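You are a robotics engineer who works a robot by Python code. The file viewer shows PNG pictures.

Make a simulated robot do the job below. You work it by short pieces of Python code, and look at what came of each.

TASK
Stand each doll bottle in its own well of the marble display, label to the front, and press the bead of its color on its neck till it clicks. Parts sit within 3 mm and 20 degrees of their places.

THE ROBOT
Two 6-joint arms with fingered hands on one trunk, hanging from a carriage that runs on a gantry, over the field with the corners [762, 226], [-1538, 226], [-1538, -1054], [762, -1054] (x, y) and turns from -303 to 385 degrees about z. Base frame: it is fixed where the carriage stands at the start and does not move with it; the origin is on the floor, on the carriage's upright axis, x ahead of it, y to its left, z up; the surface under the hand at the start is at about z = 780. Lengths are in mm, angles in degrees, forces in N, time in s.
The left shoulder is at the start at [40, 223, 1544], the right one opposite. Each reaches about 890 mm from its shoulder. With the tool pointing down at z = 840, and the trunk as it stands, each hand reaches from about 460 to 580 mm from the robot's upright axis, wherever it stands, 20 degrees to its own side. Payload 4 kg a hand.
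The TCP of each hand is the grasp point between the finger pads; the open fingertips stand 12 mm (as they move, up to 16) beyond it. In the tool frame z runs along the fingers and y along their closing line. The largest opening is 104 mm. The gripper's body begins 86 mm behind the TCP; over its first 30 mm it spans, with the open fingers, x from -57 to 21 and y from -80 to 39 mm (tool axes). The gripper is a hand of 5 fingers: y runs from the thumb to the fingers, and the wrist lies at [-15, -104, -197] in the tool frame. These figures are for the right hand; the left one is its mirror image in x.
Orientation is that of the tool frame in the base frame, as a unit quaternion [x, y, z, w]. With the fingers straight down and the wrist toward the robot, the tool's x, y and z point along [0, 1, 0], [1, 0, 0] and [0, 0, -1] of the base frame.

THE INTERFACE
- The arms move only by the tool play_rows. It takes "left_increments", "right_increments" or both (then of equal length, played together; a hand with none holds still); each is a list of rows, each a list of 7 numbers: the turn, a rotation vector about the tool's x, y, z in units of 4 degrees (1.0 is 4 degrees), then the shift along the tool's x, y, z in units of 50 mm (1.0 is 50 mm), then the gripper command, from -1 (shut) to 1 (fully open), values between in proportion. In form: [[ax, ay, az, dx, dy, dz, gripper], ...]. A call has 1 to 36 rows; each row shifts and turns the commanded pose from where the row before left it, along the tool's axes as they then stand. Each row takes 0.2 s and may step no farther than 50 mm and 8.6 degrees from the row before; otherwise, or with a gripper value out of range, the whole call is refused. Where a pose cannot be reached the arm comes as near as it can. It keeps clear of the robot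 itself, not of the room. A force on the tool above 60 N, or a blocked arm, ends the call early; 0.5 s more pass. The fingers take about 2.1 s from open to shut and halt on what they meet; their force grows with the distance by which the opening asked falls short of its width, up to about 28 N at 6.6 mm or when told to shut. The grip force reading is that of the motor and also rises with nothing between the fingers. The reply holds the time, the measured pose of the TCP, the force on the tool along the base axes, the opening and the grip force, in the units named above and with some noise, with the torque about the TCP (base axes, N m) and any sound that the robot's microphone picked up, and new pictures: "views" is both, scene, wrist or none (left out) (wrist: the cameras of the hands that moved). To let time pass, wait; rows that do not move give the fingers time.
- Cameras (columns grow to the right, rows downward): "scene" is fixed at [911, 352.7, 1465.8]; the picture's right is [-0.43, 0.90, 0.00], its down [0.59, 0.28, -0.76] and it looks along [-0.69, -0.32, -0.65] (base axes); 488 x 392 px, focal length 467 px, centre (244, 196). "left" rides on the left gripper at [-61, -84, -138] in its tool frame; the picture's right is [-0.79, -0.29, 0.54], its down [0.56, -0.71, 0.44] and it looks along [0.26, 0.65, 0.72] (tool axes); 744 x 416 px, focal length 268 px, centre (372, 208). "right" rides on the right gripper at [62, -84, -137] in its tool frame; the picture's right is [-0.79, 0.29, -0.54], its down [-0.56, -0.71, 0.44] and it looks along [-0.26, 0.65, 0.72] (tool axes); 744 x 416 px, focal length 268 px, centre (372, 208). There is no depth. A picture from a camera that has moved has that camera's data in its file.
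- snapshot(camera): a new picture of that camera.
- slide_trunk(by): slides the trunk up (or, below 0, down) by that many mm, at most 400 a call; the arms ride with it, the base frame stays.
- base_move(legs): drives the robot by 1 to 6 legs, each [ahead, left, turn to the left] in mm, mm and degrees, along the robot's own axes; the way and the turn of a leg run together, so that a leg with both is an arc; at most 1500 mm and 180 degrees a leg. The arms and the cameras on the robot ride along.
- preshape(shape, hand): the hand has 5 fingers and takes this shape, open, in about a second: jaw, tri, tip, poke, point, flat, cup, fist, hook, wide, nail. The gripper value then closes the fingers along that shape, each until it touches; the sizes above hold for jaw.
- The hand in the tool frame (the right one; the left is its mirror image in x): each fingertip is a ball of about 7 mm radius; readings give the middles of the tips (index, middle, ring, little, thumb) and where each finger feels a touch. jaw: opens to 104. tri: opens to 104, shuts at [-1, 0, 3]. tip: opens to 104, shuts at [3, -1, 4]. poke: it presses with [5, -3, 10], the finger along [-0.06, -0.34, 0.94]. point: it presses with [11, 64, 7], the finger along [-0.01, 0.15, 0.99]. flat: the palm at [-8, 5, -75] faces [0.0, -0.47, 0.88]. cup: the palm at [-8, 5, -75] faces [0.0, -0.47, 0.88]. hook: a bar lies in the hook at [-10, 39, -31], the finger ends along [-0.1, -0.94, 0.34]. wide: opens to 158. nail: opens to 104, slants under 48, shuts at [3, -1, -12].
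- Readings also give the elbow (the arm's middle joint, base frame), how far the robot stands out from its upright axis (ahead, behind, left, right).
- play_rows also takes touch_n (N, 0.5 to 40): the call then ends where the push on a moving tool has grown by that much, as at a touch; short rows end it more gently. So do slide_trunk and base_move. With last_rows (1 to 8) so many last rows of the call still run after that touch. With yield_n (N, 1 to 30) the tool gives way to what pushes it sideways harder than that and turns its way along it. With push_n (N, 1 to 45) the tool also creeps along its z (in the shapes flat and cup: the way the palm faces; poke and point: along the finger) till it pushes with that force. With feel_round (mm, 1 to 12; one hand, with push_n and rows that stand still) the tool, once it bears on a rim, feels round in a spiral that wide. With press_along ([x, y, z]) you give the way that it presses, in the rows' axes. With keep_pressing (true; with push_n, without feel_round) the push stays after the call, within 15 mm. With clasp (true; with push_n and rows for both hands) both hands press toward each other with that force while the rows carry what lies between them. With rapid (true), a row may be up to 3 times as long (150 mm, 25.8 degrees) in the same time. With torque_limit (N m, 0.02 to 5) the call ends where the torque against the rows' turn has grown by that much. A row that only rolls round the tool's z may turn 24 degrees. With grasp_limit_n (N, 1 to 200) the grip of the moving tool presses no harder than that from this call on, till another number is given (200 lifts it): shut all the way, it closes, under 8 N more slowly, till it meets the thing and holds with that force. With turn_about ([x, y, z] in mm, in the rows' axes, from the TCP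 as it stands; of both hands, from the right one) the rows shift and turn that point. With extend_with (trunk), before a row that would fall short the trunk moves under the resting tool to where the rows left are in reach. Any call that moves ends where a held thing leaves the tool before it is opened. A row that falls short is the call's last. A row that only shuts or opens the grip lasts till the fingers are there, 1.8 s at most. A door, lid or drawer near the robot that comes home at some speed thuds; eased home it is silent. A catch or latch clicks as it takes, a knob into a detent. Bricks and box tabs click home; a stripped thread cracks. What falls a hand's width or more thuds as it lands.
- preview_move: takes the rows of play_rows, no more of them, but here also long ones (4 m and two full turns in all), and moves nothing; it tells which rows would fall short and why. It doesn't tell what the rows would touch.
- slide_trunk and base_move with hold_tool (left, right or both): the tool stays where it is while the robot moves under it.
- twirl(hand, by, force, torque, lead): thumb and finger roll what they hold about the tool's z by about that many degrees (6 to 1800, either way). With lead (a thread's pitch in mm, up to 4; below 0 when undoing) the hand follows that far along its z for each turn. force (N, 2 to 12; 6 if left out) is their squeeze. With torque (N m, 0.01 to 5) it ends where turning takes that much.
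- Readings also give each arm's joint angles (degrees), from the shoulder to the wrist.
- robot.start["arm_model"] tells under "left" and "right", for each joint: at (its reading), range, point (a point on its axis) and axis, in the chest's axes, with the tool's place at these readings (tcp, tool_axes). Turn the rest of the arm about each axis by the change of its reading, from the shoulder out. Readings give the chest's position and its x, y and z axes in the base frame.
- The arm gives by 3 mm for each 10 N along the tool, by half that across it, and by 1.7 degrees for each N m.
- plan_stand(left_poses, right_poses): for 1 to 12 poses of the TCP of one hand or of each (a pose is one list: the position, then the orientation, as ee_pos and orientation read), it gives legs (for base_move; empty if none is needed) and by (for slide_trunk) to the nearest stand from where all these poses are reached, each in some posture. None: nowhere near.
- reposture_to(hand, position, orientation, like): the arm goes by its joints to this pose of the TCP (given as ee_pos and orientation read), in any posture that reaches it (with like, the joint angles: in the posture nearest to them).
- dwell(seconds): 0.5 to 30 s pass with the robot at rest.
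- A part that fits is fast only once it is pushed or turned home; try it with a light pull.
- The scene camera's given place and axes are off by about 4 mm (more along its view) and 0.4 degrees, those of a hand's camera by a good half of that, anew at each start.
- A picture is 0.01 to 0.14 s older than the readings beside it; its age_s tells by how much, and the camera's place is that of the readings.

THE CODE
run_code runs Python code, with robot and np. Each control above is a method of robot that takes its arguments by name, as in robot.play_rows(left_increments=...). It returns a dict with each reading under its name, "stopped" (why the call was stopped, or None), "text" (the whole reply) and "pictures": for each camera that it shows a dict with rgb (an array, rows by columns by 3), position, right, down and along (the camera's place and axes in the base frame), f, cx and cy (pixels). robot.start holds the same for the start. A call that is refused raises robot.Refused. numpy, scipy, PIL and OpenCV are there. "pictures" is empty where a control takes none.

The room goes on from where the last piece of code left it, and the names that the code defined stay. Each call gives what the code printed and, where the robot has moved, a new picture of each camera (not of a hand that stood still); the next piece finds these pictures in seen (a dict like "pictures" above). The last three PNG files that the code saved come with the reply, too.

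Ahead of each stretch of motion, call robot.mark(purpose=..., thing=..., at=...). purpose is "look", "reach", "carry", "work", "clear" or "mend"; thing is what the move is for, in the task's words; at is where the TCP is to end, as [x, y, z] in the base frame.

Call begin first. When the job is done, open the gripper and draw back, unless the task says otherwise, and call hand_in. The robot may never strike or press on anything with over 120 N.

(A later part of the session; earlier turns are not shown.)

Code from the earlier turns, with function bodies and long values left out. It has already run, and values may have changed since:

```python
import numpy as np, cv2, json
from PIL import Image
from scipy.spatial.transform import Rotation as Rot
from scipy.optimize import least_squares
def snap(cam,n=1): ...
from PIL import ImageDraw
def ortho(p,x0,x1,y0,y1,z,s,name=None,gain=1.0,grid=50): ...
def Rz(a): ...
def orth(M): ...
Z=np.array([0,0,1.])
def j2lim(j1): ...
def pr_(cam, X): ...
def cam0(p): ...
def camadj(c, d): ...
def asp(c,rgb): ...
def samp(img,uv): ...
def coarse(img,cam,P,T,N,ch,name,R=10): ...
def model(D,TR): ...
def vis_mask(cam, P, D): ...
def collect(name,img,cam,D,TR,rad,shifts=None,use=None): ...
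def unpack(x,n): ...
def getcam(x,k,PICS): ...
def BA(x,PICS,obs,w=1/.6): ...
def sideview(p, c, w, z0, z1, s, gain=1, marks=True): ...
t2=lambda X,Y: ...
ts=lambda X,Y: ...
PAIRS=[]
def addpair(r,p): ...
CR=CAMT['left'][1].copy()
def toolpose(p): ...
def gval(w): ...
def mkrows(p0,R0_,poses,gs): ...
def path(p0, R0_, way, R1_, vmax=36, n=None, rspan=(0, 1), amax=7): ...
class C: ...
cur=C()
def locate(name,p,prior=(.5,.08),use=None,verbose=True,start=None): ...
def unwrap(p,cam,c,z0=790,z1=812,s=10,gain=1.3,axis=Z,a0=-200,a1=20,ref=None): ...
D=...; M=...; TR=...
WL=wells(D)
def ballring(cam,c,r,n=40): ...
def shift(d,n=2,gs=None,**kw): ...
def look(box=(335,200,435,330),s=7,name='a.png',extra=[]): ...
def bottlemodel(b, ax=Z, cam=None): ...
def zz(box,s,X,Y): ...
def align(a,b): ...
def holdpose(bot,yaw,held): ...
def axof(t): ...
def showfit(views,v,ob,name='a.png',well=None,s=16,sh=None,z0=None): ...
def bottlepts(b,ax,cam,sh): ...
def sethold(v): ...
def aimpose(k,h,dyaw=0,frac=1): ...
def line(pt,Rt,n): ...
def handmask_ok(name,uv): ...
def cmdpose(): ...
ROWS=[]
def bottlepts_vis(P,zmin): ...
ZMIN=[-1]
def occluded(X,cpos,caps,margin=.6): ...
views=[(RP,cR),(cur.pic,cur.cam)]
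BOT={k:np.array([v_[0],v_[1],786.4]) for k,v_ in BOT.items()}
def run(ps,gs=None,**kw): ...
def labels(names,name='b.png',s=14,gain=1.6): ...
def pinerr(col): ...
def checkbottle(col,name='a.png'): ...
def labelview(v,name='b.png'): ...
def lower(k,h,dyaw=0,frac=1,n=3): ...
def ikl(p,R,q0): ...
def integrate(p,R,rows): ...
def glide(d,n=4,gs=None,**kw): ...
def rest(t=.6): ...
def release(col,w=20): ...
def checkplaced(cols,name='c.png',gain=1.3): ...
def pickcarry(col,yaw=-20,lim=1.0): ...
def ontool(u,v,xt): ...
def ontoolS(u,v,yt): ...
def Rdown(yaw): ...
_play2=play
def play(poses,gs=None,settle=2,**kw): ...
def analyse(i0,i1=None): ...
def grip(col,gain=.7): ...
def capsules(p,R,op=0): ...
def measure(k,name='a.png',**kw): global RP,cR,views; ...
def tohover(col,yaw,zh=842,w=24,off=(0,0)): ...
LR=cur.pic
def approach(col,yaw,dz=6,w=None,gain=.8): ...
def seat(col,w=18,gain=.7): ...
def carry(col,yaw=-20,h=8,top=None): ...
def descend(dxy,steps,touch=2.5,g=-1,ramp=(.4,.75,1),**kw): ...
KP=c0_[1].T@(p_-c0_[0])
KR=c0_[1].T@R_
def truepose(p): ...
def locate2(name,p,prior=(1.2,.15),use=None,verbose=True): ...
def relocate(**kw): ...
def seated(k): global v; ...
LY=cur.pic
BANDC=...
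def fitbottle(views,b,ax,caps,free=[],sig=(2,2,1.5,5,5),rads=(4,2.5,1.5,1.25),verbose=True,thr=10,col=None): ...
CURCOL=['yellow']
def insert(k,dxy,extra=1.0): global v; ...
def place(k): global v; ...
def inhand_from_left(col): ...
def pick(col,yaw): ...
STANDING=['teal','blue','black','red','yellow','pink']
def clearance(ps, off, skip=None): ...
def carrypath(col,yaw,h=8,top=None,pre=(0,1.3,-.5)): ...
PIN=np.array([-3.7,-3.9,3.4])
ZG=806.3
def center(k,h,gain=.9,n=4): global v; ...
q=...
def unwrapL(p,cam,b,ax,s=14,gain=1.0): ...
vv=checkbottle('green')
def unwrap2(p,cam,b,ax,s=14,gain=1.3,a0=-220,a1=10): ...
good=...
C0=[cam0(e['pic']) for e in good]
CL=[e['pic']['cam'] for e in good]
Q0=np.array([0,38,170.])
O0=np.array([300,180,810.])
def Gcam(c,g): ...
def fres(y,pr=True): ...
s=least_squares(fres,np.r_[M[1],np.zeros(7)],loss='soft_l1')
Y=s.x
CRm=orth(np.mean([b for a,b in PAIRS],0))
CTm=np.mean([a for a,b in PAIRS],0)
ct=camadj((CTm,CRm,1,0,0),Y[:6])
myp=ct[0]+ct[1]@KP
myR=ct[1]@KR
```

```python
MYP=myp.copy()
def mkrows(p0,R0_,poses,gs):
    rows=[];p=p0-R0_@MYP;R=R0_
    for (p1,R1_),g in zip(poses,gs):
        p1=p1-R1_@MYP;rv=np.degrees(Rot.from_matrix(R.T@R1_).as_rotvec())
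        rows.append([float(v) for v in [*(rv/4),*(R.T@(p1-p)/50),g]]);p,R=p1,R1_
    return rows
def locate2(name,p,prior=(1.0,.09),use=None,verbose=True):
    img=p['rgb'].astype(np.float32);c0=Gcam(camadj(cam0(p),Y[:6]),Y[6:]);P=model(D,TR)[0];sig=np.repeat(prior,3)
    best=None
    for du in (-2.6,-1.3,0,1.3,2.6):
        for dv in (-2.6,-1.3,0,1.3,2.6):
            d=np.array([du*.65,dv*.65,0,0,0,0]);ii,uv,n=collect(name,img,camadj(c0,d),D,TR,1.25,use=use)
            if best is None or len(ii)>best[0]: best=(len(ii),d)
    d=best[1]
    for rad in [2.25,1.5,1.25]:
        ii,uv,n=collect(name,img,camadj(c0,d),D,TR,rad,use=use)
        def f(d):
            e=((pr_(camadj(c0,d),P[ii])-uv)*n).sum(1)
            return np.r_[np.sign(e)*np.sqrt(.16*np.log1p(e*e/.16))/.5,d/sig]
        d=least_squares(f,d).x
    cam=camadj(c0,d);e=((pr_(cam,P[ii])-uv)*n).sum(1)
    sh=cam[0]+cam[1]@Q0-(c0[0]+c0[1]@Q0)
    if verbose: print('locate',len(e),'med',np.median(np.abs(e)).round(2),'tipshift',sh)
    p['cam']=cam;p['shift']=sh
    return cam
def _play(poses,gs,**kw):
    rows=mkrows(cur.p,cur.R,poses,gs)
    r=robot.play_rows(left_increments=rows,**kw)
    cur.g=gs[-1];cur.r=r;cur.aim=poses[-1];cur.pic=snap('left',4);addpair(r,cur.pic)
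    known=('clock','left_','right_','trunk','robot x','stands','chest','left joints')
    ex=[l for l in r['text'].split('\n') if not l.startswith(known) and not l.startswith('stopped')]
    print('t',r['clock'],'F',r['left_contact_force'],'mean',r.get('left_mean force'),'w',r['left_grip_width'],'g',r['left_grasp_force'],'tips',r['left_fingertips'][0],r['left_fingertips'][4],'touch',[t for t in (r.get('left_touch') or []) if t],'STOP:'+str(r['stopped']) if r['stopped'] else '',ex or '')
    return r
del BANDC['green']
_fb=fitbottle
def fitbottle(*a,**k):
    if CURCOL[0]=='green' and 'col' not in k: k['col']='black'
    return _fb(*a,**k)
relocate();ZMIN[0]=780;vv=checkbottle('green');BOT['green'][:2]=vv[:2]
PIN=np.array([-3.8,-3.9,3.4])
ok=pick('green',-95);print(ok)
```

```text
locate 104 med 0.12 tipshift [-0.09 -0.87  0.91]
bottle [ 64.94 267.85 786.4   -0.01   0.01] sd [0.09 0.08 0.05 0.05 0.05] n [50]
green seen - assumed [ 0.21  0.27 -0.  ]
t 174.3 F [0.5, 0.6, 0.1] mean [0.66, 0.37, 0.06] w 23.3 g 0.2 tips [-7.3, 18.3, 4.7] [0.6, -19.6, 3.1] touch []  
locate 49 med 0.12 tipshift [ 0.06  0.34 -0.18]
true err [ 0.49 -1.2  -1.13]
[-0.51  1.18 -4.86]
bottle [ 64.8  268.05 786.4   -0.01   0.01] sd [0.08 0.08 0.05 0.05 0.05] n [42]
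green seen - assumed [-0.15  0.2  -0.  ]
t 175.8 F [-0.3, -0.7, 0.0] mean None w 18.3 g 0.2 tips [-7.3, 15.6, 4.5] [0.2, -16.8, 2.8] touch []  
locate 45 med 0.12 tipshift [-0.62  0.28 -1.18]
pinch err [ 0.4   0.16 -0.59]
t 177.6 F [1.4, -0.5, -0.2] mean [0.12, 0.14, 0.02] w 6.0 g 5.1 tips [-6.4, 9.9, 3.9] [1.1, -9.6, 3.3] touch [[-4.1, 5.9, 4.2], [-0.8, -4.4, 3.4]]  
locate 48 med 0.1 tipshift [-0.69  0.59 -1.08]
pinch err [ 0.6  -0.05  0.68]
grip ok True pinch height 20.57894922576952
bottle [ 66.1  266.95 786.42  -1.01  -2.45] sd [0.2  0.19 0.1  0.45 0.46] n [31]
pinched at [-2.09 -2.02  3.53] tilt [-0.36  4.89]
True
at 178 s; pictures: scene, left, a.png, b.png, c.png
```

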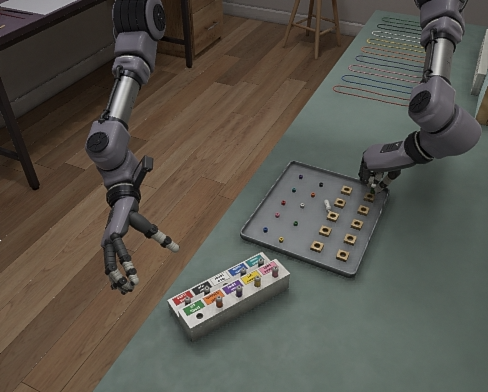

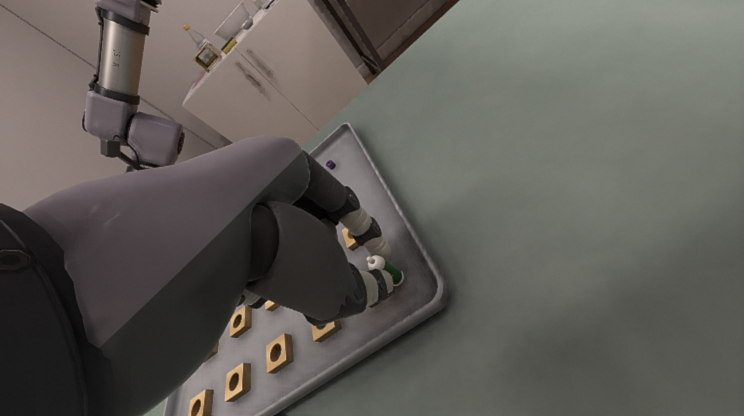

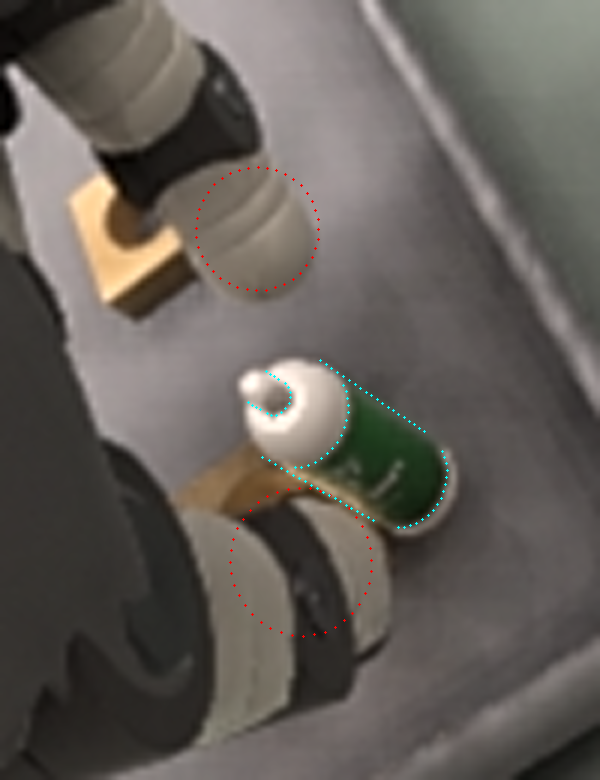

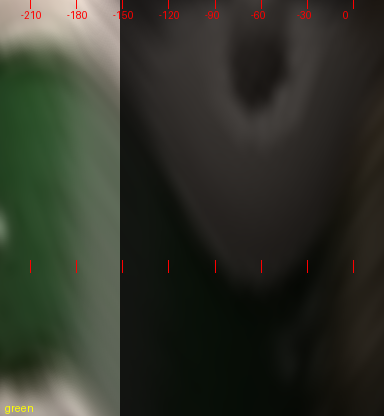

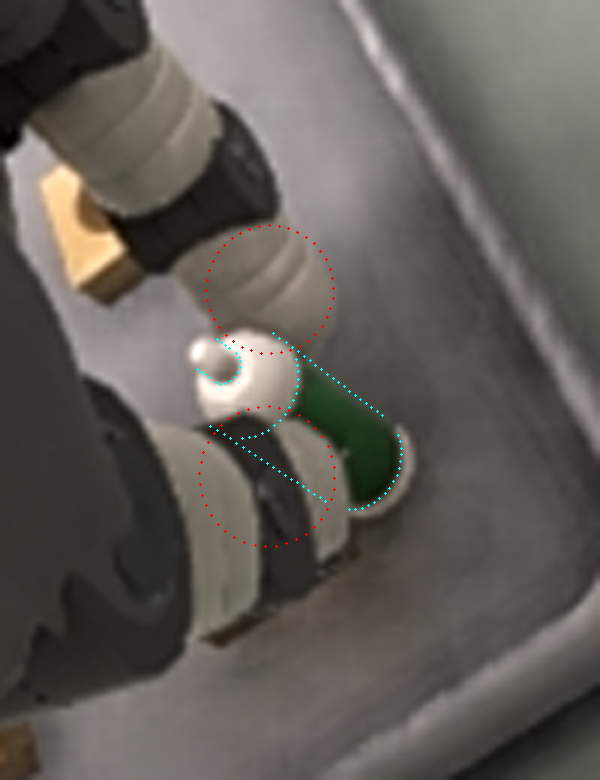

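```python
_cp=carrypath
def carrypath(col,yaw,h=8,top=None): return _cp(col,yaw,h,top,pre=(0,0,0))
v=carry('green',-16)
Image.fromarray(np.hstack([unwrap2(p,c,v[:3],axof(v[3:5]),16,1.6,a0=-270,a1=-20) for p,c in views])).save('b.png')
```

```text
rows 22 clearance 8.039237698535317
t 182.5 F [0.6, -0.5, 0.5] mean [0.43, 0.14, -0.05] w 6.2 g 5.3 tips [-6.4, 9.9, 3.9] [0.0, -9.7, 3.5] touch [[-4.3, 5.4, 3.9], [-0.5, -4.4, 2.8]]  
locate 117 med 0.23 tipshift [ 0.87 -1.03 -0.2 ]
true err [ 0.5  -0.43  0.29]
bottle [531.13  90.81 831.33  -0.07   1.2 ] sd [0.15 0.17 0.09 0.37 0.4 ] n [39, 32]
foot - well [ 0.19 -1.    7.97] tilt [-0.07  1.2 ]
in hand: bottom [-2.41 -3.93 24.36] tilt [0.34 4.47] at h21 [-2.29 -2.29  3.42]
at 183 s; pictures: scene, left, a.png, b.png
```

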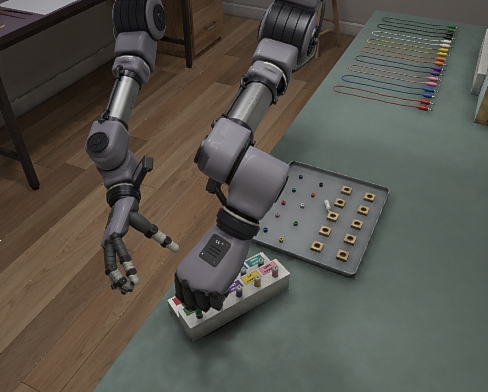

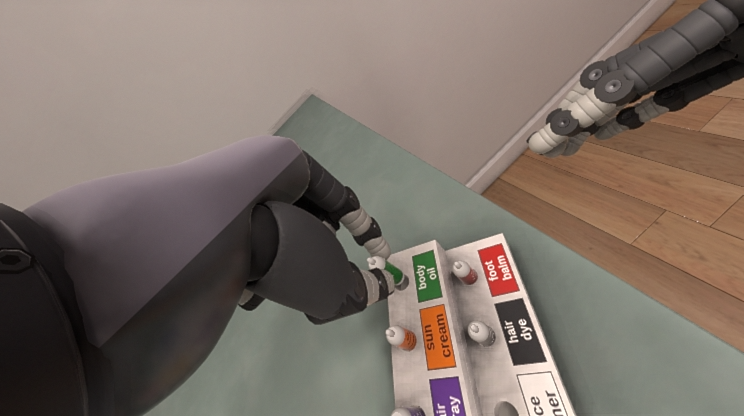

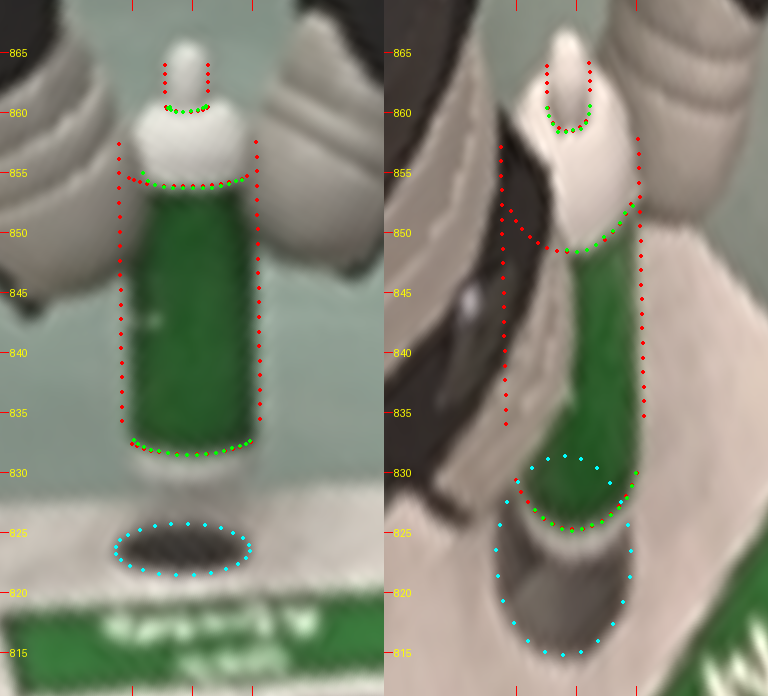

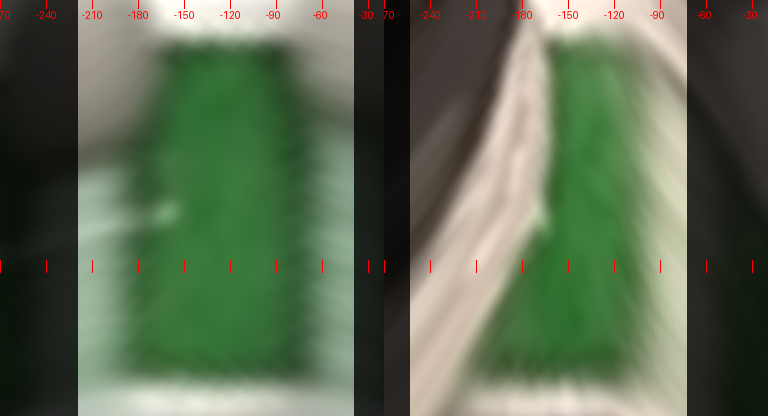

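```python
import inspect
ok=place(9);print(ok,v);print(cur.r['text'][:600])
```

```text
t 183.8 F [-0.5, -0.1, 0.4] mean [0.07, 0.45, 0.19] w 6.2 g 5.0 tips [-6.4, 9.9, 3.9] [0.0, -9.7, 3.5] touch [[-4.6, 5.2, 3.3], [-0.8, -5.7, 2.9]]  
locate 115 med 0.23 tipshift [-0.13  0.26  0.24]
bottle [531.52  92.69 825.19  -0.08   1.01] sd [0.15 0.17 0.09 0.36 0.4 ] n [42, 32]
foot - well [0.58 0.88 1.83] tilt [-0.08  1.01]
in hand: bottom [-2.31 -3.88 24.44] tilt [0.2 4.4] at h21 [-2.24 -2.27  3.51]
foot moved [ 0.39  1.88 -6.14] asked [-0.14  0.75 -5.17]
t 184.9 F [-0.7, 1.1, 0.5] mean [0.03, -0.06, -0.42] w 6.2 g 4.9 tips [-6.4, 9.9, 3.9] [0.0, -9.7, 3.5] touch [[-4.7, 5.5, 3.7], [-0.4, -4.3, 2.2]]  
locate 116 med 0.2 tipshift [-1.05 -0.38  0.31]
bottle [530.29  93.36 825.44   0.18   0.83] sd [0.16 0.18 0.09 0.37 0.41] n [40, 32]
foot - well [-0.65  1.54  2.08] tilt [0.18 0.83]
in hand: bottom [-2.28 -3.98 24.33] tilt [0.04 4.64] at h21 [-2.26 -2.28  3.4 ]
foot moved [-1.23  0.66  0.24] asked [-0.38 -0.57  0.17]
False [530.29  93.36 825.44   0.18   0.83]
clock: 184.9
left_ee_pos: [531.3, 97.0, 849.5]
left_orientation: [0.797, 0.602, 0.02, 0.038]
left_contact_force: [-0.7, 1.1, 0.5]
left_mean force: [0.03, -0.06, -0.42]
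left_torque: [0.01, 0.01, 0.0]
left_grip_width: 6.2
left_grasp_force: 4.9
left_shape: tip
left_fingertips: [[-6.4, 9.9, 3.9], [9.6, -3.0, -57.7], [26.9, -4.0, -63.8], [42.9, -8.0, -69.5], [0.0, -9.7, 3.5]]
left_touch: [[-4.7, 5.5, 3.7], -, -, -, [-0.4, -4.3, 2.2]]
left_joint angles: [25.6, -9.0, 0.0, 55.2, 12.8, -43.3, -30.8]
left_elbow: [128.8, 70.8, 1135.1]
right_ee_pos: [469.9, -39.1, 817.3]
right_orientation: [0.624, 0.611,
at 185 s; pictures: scene, left, a.png
```

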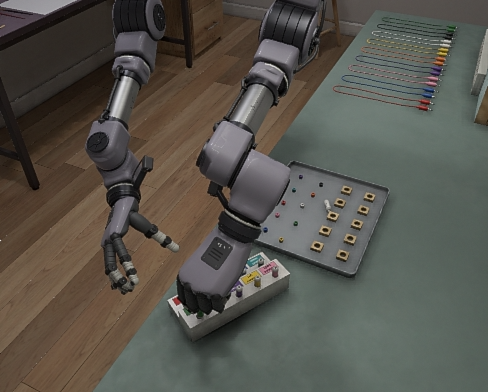

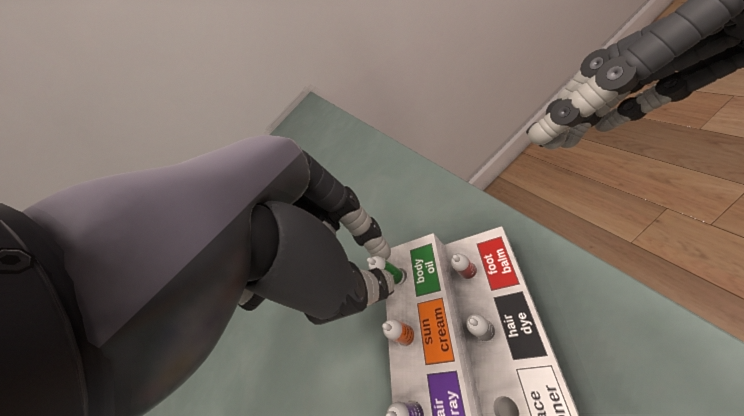

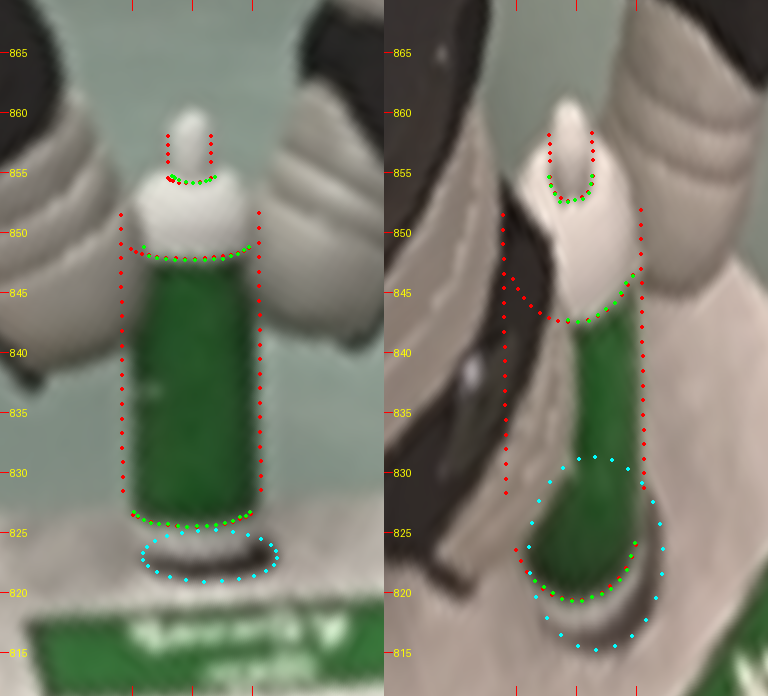

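```python
v=center(9,1.6,.75,3);e=WL[9][:2]-v[:2];print(e)
if np.linalg.norm(e)<=.9:
    ok=insert(9,e*.7);print(ok,v-np.r_[WL[9],0,0])
```

```text
t 186.2 F [0.1, -0.1, -0.2] mean [0.09, 0.06, -0.09] w 6.2 g 5.0 tips [-6.4, 9.9, 3.9] [0.0, -9.7, 3.5] touch [[-5.5, 4.4, 3.5], [-0.8, -4.8, 3.1]]  
locate 113 med 0.21 tipshift [-0.38  0.29 -0.51]
bottle [531.57  89.87 825.07  -0.16   1.14] sd [0.15 0.17 0.09 0.36 0.4 ] n [40, 32]
foot - well [ 0.63 -1.94  1.71] tilt [-0.16  1.14]
in hand: bottom [-2.42 -3.94 24.26] tilt [0.27 4.33] at h21 [-2.32 -2.35  3.32]
foot moved [ 1.28 -3.48 -0.37] asked [ 0.49 -1.16 -0.48]
[-0.63  1.94]
at 186 s; pictures: scene, left, a.png
```

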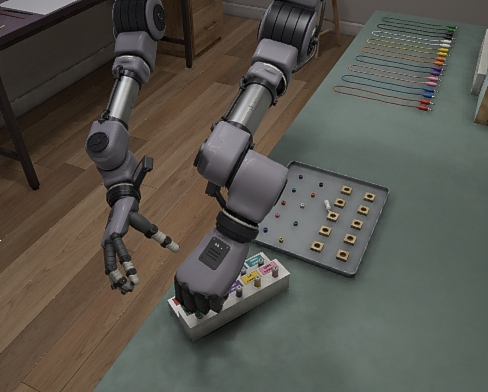

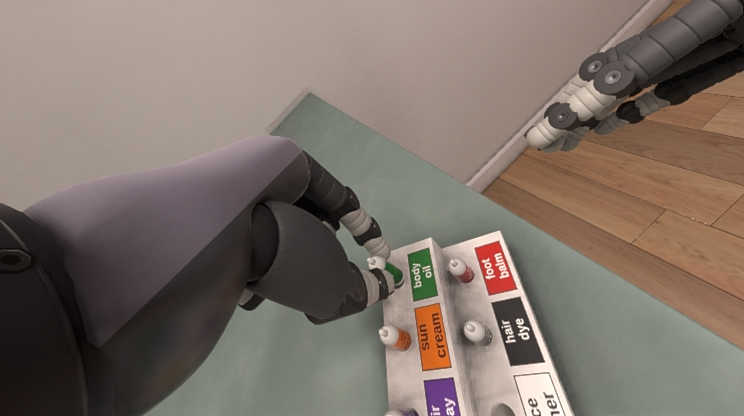

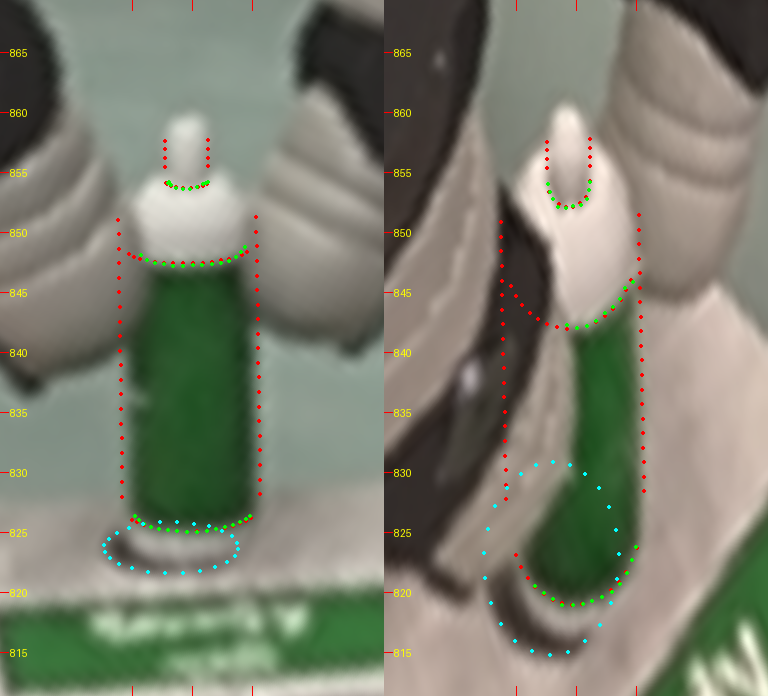

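```python
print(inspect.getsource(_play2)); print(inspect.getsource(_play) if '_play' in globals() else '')
print(ROWS[-1].keys())
prev=None
for R_ in ROWS[-22:]:
    r=R_['r'];p=np.array(r['left_ee_pos']);Rm=Rot.from_quat(r['left_orientation']).as_matrix()
    if prev is not None:
        pc=prev[0].copy();Rc=prev[1].copy()
        for row in R_['rows']:
            pc=pc+Rc@np.array(row[3:6])*50;Rc=Rc@Rot.from_rotvec(np.radians(np.array(row[:3])*4)).as_matrix()
        print(r['clock'],len(R_['rows']),'cmd',(pc-prev[0]).round(2),'got',(p-prev[0]).round(2),'err',(p-pc).round(2),r['left_joint angles'],r['chest position'],bool(r['stopped']))
    prev=(p,Rm)
```

```text
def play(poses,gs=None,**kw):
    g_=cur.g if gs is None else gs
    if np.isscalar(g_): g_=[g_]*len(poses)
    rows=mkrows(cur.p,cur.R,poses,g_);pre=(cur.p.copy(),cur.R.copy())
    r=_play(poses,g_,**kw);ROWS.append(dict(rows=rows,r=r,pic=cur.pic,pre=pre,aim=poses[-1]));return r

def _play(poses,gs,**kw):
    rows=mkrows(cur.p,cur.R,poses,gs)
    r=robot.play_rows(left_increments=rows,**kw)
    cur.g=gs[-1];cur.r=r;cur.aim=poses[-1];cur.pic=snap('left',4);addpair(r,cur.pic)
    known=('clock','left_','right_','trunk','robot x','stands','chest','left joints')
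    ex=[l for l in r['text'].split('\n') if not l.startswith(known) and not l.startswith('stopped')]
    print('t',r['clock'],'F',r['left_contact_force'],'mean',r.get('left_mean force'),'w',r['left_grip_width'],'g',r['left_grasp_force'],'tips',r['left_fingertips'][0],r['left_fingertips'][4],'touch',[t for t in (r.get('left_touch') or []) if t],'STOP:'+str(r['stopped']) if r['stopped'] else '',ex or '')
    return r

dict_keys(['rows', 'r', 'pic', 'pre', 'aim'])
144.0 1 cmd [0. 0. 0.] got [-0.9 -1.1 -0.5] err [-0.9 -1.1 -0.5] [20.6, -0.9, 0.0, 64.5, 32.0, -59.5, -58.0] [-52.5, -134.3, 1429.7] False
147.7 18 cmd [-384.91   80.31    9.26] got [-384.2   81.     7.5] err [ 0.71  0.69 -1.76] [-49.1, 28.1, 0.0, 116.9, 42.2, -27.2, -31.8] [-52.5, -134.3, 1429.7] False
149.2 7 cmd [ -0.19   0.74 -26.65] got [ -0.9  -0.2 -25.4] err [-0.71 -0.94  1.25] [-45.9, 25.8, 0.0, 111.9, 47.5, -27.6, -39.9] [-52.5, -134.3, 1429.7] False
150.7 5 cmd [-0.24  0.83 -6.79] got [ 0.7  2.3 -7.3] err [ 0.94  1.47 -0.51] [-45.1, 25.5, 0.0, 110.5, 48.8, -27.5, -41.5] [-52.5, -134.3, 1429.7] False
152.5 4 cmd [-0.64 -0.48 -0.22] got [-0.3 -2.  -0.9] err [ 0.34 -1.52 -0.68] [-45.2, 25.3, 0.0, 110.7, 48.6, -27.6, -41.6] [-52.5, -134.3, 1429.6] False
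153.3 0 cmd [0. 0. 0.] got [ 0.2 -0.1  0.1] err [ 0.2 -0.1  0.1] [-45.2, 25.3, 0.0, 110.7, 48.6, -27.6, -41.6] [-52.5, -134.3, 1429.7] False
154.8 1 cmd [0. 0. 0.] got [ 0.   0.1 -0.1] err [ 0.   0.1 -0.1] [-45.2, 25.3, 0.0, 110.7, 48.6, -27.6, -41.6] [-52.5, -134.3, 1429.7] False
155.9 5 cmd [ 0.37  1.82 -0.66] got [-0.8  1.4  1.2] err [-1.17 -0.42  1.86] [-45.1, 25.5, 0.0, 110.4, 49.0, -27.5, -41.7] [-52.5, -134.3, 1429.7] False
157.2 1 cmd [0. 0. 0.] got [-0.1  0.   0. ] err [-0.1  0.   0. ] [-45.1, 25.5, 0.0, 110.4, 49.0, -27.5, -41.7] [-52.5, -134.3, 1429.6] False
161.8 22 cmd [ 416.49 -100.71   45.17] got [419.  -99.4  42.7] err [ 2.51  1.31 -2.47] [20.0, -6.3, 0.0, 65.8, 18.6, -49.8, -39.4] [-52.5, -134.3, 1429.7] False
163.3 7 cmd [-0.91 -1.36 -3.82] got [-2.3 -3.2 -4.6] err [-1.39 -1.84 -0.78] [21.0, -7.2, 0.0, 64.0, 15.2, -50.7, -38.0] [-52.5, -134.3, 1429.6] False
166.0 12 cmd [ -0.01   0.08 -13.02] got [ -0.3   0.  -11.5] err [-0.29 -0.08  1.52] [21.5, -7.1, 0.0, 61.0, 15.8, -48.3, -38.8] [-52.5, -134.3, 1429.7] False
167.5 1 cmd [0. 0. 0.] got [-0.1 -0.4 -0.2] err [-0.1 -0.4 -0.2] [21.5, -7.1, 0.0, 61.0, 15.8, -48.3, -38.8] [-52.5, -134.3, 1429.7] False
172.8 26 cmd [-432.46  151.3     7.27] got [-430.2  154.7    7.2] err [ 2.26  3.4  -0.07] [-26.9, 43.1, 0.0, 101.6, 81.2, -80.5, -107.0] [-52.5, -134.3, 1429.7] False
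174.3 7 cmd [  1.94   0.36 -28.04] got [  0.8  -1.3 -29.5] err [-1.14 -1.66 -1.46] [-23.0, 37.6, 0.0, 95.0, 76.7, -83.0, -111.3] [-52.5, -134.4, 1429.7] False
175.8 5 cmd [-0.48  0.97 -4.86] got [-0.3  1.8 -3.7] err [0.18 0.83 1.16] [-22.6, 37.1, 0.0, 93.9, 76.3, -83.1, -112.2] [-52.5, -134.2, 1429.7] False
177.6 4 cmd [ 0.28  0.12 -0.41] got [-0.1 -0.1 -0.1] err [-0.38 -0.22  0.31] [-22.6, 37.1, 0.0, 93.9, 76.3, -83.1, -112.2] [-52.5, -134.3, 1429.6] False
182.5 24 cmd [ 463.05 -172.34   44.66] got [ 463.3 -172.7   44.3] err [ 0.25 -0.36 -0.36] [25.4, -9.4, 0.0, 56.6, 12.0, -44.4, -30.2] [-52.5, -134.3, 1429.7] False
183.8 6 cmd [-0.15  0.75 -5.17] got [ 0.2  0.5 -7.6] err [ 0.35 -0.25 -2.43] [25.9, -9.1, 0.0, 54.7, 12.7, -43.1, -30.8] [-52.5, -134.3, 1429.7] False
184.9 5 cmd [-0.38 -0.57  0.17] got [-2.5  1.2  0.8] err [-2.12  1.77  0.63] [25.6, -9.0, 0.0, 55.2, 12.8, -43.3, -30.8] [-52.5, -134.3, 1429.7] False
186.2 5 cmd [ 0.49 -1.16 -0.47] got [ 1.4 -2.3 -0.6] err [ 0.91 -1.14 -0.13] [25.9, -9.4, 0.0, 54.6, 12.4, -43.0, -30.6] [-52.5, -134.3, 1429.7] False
at 186 s; pictures: none, as the robot has not moved
```

```python
e=WL[9][:2]-v[:2];b0=v[:3].copy()
r=descend(e*.62,[.1,.1,.1,.1],touch=2.5,ramp=(.35,.65,.88,1))
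v=measure(9);print('foot moved',v[:3]-b0)
e=WL[9][:2]-v[:2]
if np.linalg.norm(e)<=.9:
    ok=insert(9,e*.6);print(ok,v-np.r_[WL[9],0,0])
```

```text
t 187.2 F [0.9, 0.6, 0.6] mean None w 6.2 g 4.9 tips [-6.4, 9.9, 3.9] [-1.1, -11.3, 3.3] touch [[-5.3, 5.3, 4.1], [-1.9, -5.7, 2.7]]  
locate 118 med 0.19 tipshift [0.09 0.04 0.68]
moved [-0.6   1.56  0.09]
bottle [530.9   90.91 825.    -0.12   1.8 ] sd [0.14 0.16 0.09 0.35 0.38] n [39, 33]
foot - well [-0.04 -0.9   1.64] tilt [-0.12  1.8 ]
in hand: bottom [-2.93 -3.84 24.44] tilt [0.89 4.1 ] at h21 [-2.6  -2.34  3.5 ]
foot moved [-0.67  1.04 -0.07]
t 190.1 F [0.0, 0.8, 1.4] mean None w 6.3 g 4.7 tips [-6.4, 9.9, 3.9] [0.8, -10.9, 2.7] touch [[-4.2, 5.6, 3.4], [-1.0, -5.7, 3.7]] STOP:stopped in row 11 (left hand): the force on the tool changed by as much as was asked; the commanded pose now lies on the row's line, as far along as the tool got 
locate 115 med 0.21 tipshift [-0.58  0.16  0.15]
moved [  1.07   0.38 -10.8 ]
bottle [531.02  91.9  814.36   1.84   1.21] sd [0.29 0.29 0.13 0.66 0.63] n [23, 18]
foot - well [ 0.07  0.08 -9.  ] tilt [1.84 1.21] hand says [ 1.05 -0.5  -9.16]
True [ 0.07  0.08 -9.    1.84  1.21]
at 190 s; pictures: scene, left, a.png
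```

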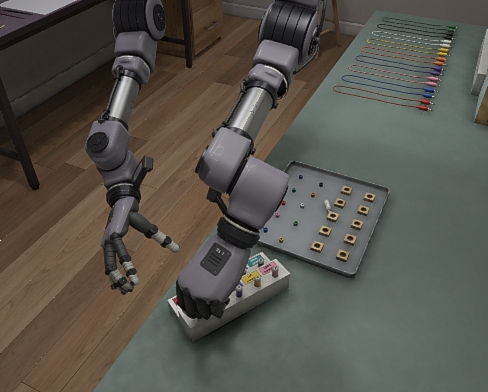

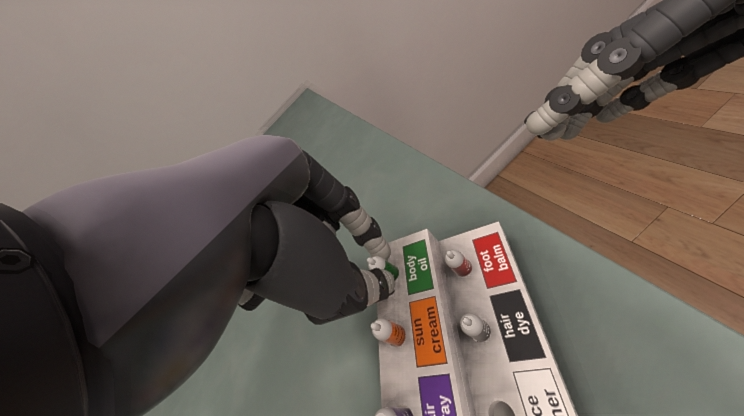

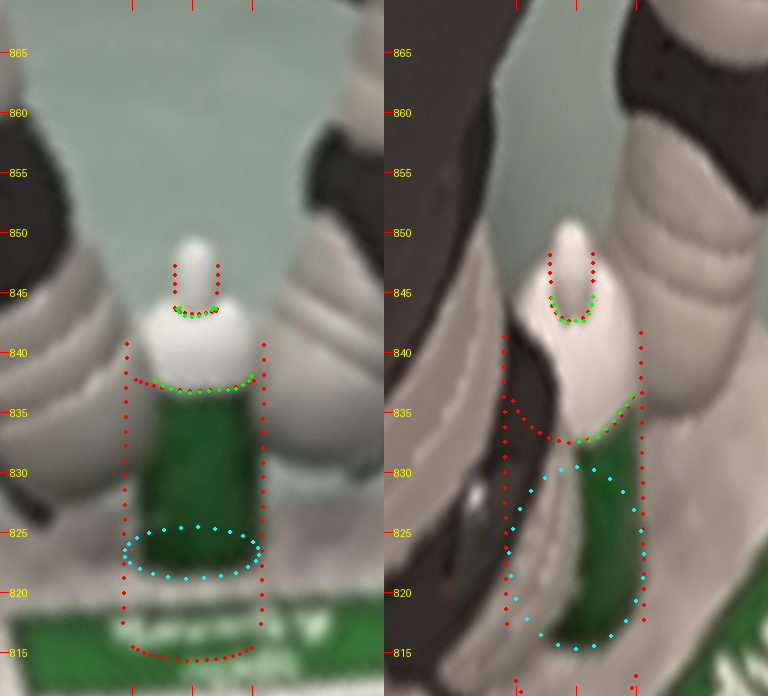

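```python
robot.mark(purpose='work',thing='green doll bottle, label to the front',at=cur.p.tolist())
r=robot.twirl(hand='left',by=-60,force=4)
cur.r=r;cur.pic=snap('left',4);relocate()
print(r['text'])
checkplaced(['green','orange'])
```

```text
locate 114 med 0.2 tipshift [-0.3   0.84  0.4 ]
clock: 192.6
left_ee_pos: [533.1, 95.7, 838.8]
left_orientation: [0.798, 0.601, 0.02, 0.038]
left_contact_force: [-0.1, -0.1, -0.6]
left_mean force: [0.07, -0.19, 0.33]
left_torque: [0.03, 0.0, -0.01]
left_grip_width: 6.7
left_grasp_force: 3.9
left_shape: tip
left_fingertips: [[-6.4, 9.9, 3.9], [9.7, -3.1, -55.5], [26.6, -5.0, -63.3], [43.4, -8.3, -69.0], [0.5, -10.9, 3.3]]
left_touch: [[-4.2, 5.6, 4.2], -, -, -, [-1.8, -5.1, 2.8]]
left_joint angles: [26.6, -8.9, 0.0, 51.6, 13.6, -40.8, -31.7]
left_elbow: [134.5, 73.2, 1140.2]
right_ee_pos: [469.9, -39.0, 817.3]
right_orientation: [0.624, 0.611, 0.406, -0.268]
right_contact_force: [-0.5, 0.3, -0.3]
right_mean force: [-0.03, 0.17, -0.14]
right_torque: [0.0, 0.01, -0.02]
right_grip_width: 103.9
right_grasp_force: 0.1
right_shape: jaw
right_fingertips: [[11.1, 58.3, 3.0], [-9.6, 60.0, 4.0], [-31.8, 59.4, -0.1], [-56.0, 54.7, -17.9], [-0.4, -58.7, 2.7]]
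right_joint angles: [9.5, -9.2, 0.0, 56.2, 88.3, -22.6, -45.0]
right_elbow: [99.3, -277.8, 1100.4]
trunk travel left (down, up): [-683.0, 117.0]
robot x, y, heading: [-58.3, -133.0, 10.1]
stands out: [661.0, 94.0, 286.0, 287.0]
chest position: [-52.4, -134.3, 1429.7]
chest axes: [[0.9851, 0.1721, 0.0], [-0.1721, 0.9851, 0.0], [0.0, 0.0, 1.0]]
fingers rolled: 0.0
strokes: 0
stopped: the wrist has no room to roll
green foot - well [-0.05  0.05 -8.53] tilt [-1.63  1.  ]
orange foot - well [ 0.06 -0.01 -9.15] tilt [ 1.02 -0.39]
at 193 s; pictures: scene, c.png
```

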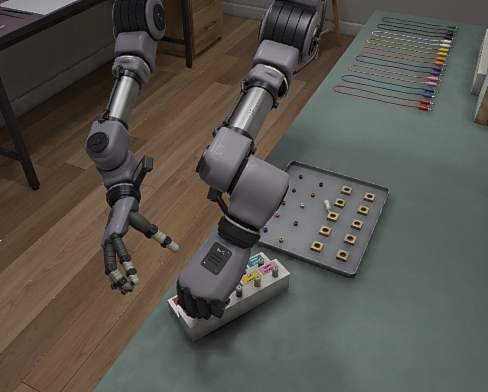

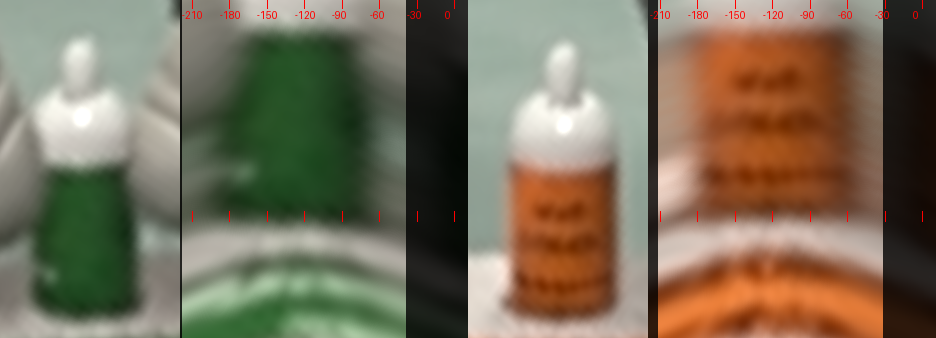

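```python
def yawof(R):
    M_=R@Rdown(0).T;return np.degrees(np.arctan2(M_[1,0]-M_[0,1],M_[0,0]+M_[1,1]))
print('yaw',yawof(cur.R),cur.p+cur.R@PIN-WL[9])
def arc(c,dyaw,p0=None,R0_=None,step=7,pend=None):
    p0=cur.p if p0 is None else p0;R0_=cur.R if R0_ is None else R0_
    n=int(max(3,np.ceil(abs(dyaw)*1.45/step)));out=[];c=np.r_[c[:2],0]
    for i in range(1,n+1):
        s=i/n;s=s*s*(3-2*s);Q=Rz(dyaw*s);out.append((c+Q@(p0-c)+(0 if pend is None else np.array(pend)*s),Q@R0_))
    return out
for d in (14,-75):
    ps=[(np.r_[WL[9][:2],0]+Rz(a)@(cur.p-np.r_[WL[9][:2],0]),Rz(a)@cur.R) for a in np.linspace(0,d,16)[1:]]
    print(d,robot.preview_move(left_increments=mkrows(cur.p,cur.R,ps,[-1]*len(ps)))['text'])
for y in range(-80,5,8):
    Rg=Rdown(y);print(y,ikl(WL[9]+[0,0,12]-Rg@PIN,Rg,np.array(cur.r['left_joint angles'])))
```

```text
yaw -16.033469877834428 [-2.07 -0.19 11.85]
14 every row is in reach
left fingertips at the last pose, as now bent (base frame): [[543.0, 90.0, 835.0], [526.0, 107.0, 894.0], [524.0, 124.0, 900.0], [521.0, 140.0, 906.0], [522.0, 97.0, 834.0]]
-75 left hand would fall short: row 7, 8, 9, 10, 11, 12, 13, 14, 15 (row 7: the arm is stretched; short by 1.0 mm and 4.0 degrees; the last pose is in reach with the trunk moved by -200.0 mm; with extend_with the robot looks for a place from which the rows are in reach)
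left fingertips at the last pose, as now bent (base frame): [[530.0, 83.0, 836.0], [547.0, 101.0, 894.0], [565.0, 103.0, 901.0], [581.0, 106.0, 906.0], [538.0, 104.0, 835.0]]
-80 [ 42.32  -2.8    0.    35.2   36.63 -77.93 -94.18]
-72 [ 41.98  -2.74   0.    34.55  37.62 -72.04 -88.96]
-64 [ 41.7   -2.88   0.    33.62  38.15 -65.98 -83.85]
-56 [ 59.88  -2.46   0.    -4.58  48.84 -46.27 -94.7 ]
-48 [ 46.1   -3.56   0.    21.61  41.24 -50.26 -78.04]
-40 [ 37.16  -4.84   0.    37.66  33.7  -50.48 -64.14]
-32 [ 32.78  -6.22   0.    44.34  27.28 -47.61 -53.29]
-24 [ 29.68  -7.78   0.    48.24  19.95 -44.15 -42.34]
-16 [ 27.42  -9.45   0.    50.23  11.38 -40.55 -30.57]
-8 [ 25.83 -11.13   0.    50.59   1.37 -37.12 -17.43]
0 [ 24.83 -12.66   0.    49.53 -10.18 -34.24  -2.49]
at 193 s; pictures: scene
```

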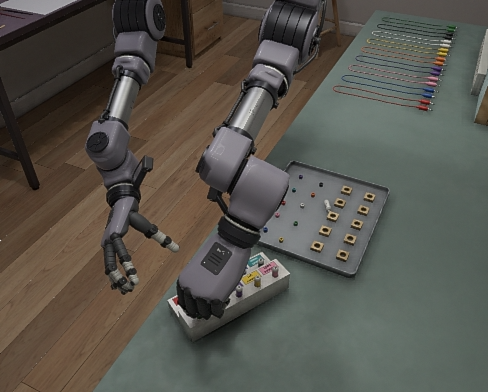

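```python
c=WL[9].copy()
r=run(arc(c,13.5,step=5),-1)
print('yaw',yawof(cur.R),cur.p+cur.R@PIN-WL[9])
r=shift([0,0,0],1,gval(21))
dy=-44-yawof(cur.R);ps=arc(c,dy);e=WL[9]+[0,0,12]-(ps[-1][0]+ps[-1][1]@PIN)
r=run(arc(c,dy,pend=e),gval(21))
print('yaw',yawof(cur.R),'pin-well',cur.p+cur.R@PIN-WL[9],cur.R.T@(WL[9]+[0,0,12]-cur.p))
checkplaced(['green','orange'])
```

```text
t 193.9 F [0.3, -0.6, -0.2] mean [0.18, -0.21, 0.45] w 5.5 g 4.6 tips [-6.1, 9.1, 3.6] [0.7, -10.1, 2.8] touch [[-5.1, 4.3, 4.1], [-0.8, -4.9, 2.6]]  
locate 105 med 0.27 tipshift [-0.31  0.52  0.57]
true err [0.47 0.47 0.34]
yaw -2.638445704697744 [-1.49 -0.17 12.16]
t 195.4 F [-0.1, -0.3, 0.0] mean [0.39, -0.16, 0.23] w 19.0 g 0.0 tips [-6.8, 17.3, 4.9] [0.2, -18.7, 2.8] touch []  
locate 104 med 0.25 tipshift [-0.48  0.33  0.71]
moved [-0.51 -0.08  0.03] asked [0 0 0]
t 197.7 F [0.0, -0.1, -0.8] mean [0.18, -0.36, -0.15] w 19.1 g 0.1 tips [-6.8, 17.3, 4.9] [0.2, -18.7, 2.8] touch []  
locate 141 med 0.19 tipshift [ 0.81  0.6  -0.09]
true err [ 0.9  -0.31 -0.54]
yaw -43.83615269174501 pin-well [ 0.91 -0.34 11.44] [-4.19 -4.74  2.77]
green foot - well [ 0.    0.02 -9.03] tilt [-0.13  0.38]
orange foot - well [ 0.05 -0.03 -8.9 ] tilt [ 0.4 -1.1]
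at 198 s; pictures: scene, left, c.png
```

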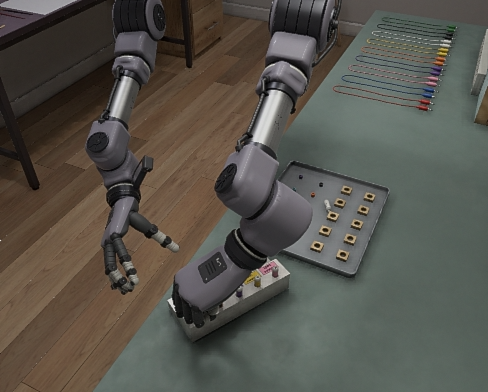

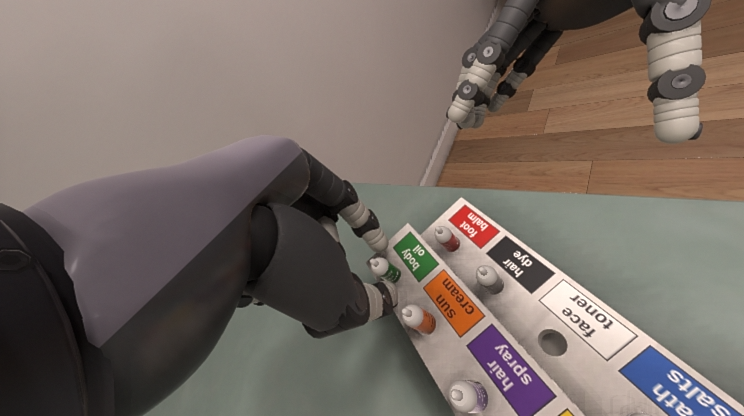

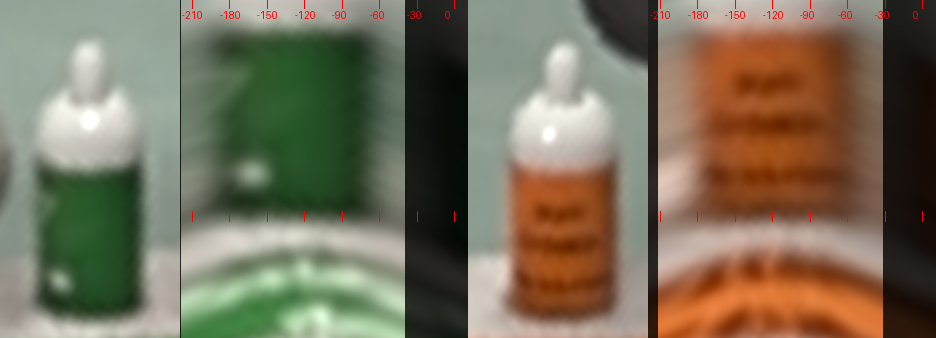

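```python
r=shift([0,0,0],1,-1,grasp_limit_n=4)
assert r['left_grasp_force']>2.5
r=run(arc(c,-2.2-yawof(cur.R),step=6),-1)
print('yaw',yawof(cur.R),cur.p+cur.R@PIN-WL[9])
r=shift([0,0,0],1,gval(21))
dy=-45-yawof(cur.R);ps=arc(c,dy);e=WL[9]+[0,0,12.3]-(ps[-1][0]+ps[-1][1]@PIN)
r=run(arc(c,dy,pend=e),gval(21))
print('yaw',yawof(cur.R),'pin-well',cur.p+cur.R@PIN-WL[9],cur.R.T@(WL[9]+[0,0,12]-cur.p))
checkplaced(['green','orange'])
```

```text
t 199.0 F [0.9, 0.4, -0.6] mean [-0.25, 0.09, 0.09] w 6.6 g 3.9 tips [-6.9, 8.7, 3.4] [0.7, -11.9, 3.2] touch [[-4.7, 4.3, 3.5], [-0.6, -6.2, 3.0]]  
locate 141 med 0.18 tipshift [ 0.48  0.47 -0.21]
moved [-0.41 -0.29 -0.21] asked [0 0 0]
t 201.8 F [0.1, 0.1, 0.2] mean [0.12, 0.18, 0.49] w 6.8 g 3.8 tips [-6.9, 8.7, 3.4] [0.7, -11.9, 3.2] touch [[-4.9, 4.6, 4.1], [-1.0, -6.0, 2.7]]  
locate 101 med 0.26 tipshift [-0.54  0.27  0.34]
true err [ 0.06 -0.45 -0.32]
yaw -2.354304764626756 [ 0.82 -0.57 10.93]
t 203.3 F [-0.3, -0.7, 0.1] mean [-0.04, -0.01, 0.28] w 20.1 g 0.0 tips [-6.7, 16.1, 3.7] [-0.1, -18.2, 3.2] touch []  
locate 102 med 0.26 tipshift [-0.68  0.32  0.38]
moved [-0.    0.02  0.06] asked [0 0 0]
t 205.6 F [-0.4, 0.4, 0.5] mean [0.04, -0.23, -0.11] w 20.1 g 0.1 tips [-6.5, 17.1, 3.7] [-0.1, -18.2, 3.2] touch []  
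locate 150 med 0.16 tipshift [ 0.26 -0.05  0.79]
true err [ 0.3   0.66 -0.54]
yaw -44.683271257188494 pin-well [ 0.33  0.64 11.73] [-4.48 -3.66  3.15]
green foot - well [-0.01  0.03 -9.12] tilt [-0.19  0.28]
orange foot - well [ 0.03 -0.02 -8.97] tilt [ 0.58 -0.93]
at 206 s; pictures: scene, c.png
```

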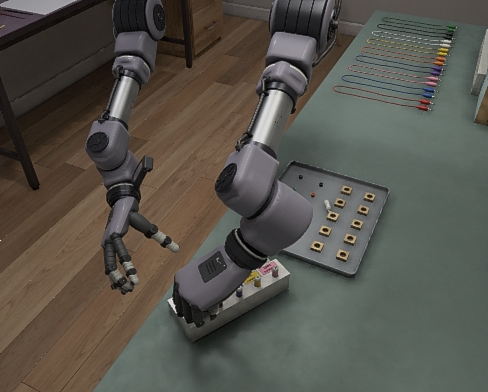

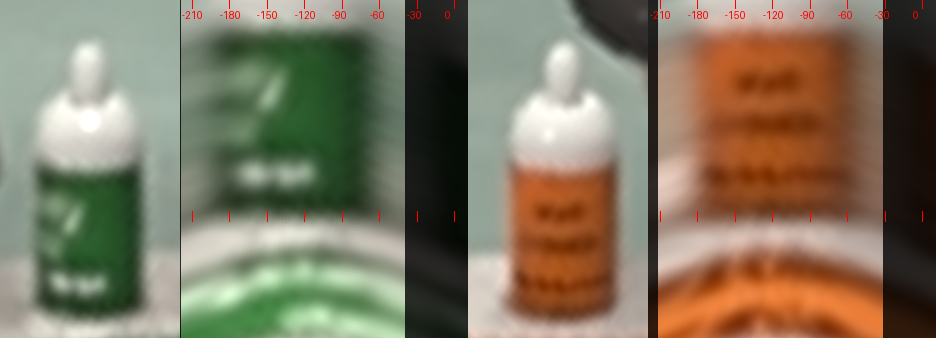

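```python
best=-2
for y in (0,2,4,6):
    ps=arc(c,y-yawof(cur.R),step=6)
    t_=robot.preview_move(left_increments=mkrows(cur.p,cur.R,ps,[-1]*len(ps)))['text'].split('\n')[0];print(y,t_[:120])
    if t_.startswith('every'): best=y
    else: break
best=max(-2,best-1.5);print(best)
r=shift([0,0,0],1,-1,grasp_limit_n=4)
assert r['left_grasp_force']>2.5
r=run(arc(c,best-yawof(cur.R),step=6),-1)
print('yaw',yawof(cur.R),cur.p+cur.R@PIN-WL[9])
checkplaced(['green','orange'])
```

```text
0 every row is in reach
2 every row is in reach
4 every row is in reach
6 every row is in reach
4.5
t 206.9 F [1.1, 0.0, -0.4] mean [-0.1, 0.21, 0.22] w 7.4 g 3.3 tips [-5.3, 8.0, 4.1] [0.2, -12.7, 2.3] touch [[-5.2, 3.1, 3.3], [-1.9, -7.2, 2.5]]  
locate 146 med 0.19 tipshift [ 0.23 -0.12  0.94]
moved [ 0.05 -0.36  0.23] asked [0 0 0]
t 210.2 F [0.4, -0.2, 1.2] mean [0.57, -0.54, 0.16] w 7.1 g 4.1 tips [-5.3, 8.0, 4.1] [0.2, -12.7, 2.3] touch [[-5.4, 3.3, 3.9], [-2.3, -6.3, 3.6]]  
locate 103 med 0.21 tipshift [0.71 0.45 1.41]
true err [0.08 0.69 0.04]
yaw 4.121499852275662 [ 0.08  1.17 12.02]
green foot - well [-0.06  0.06 -8.67] tilt [-1.36  1.09]
orange foot - well [ 0.06 -0.03 -9.08] tilt [ 0.89 -0.61]
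at 210 s; pictures: scene, left, c.png
```

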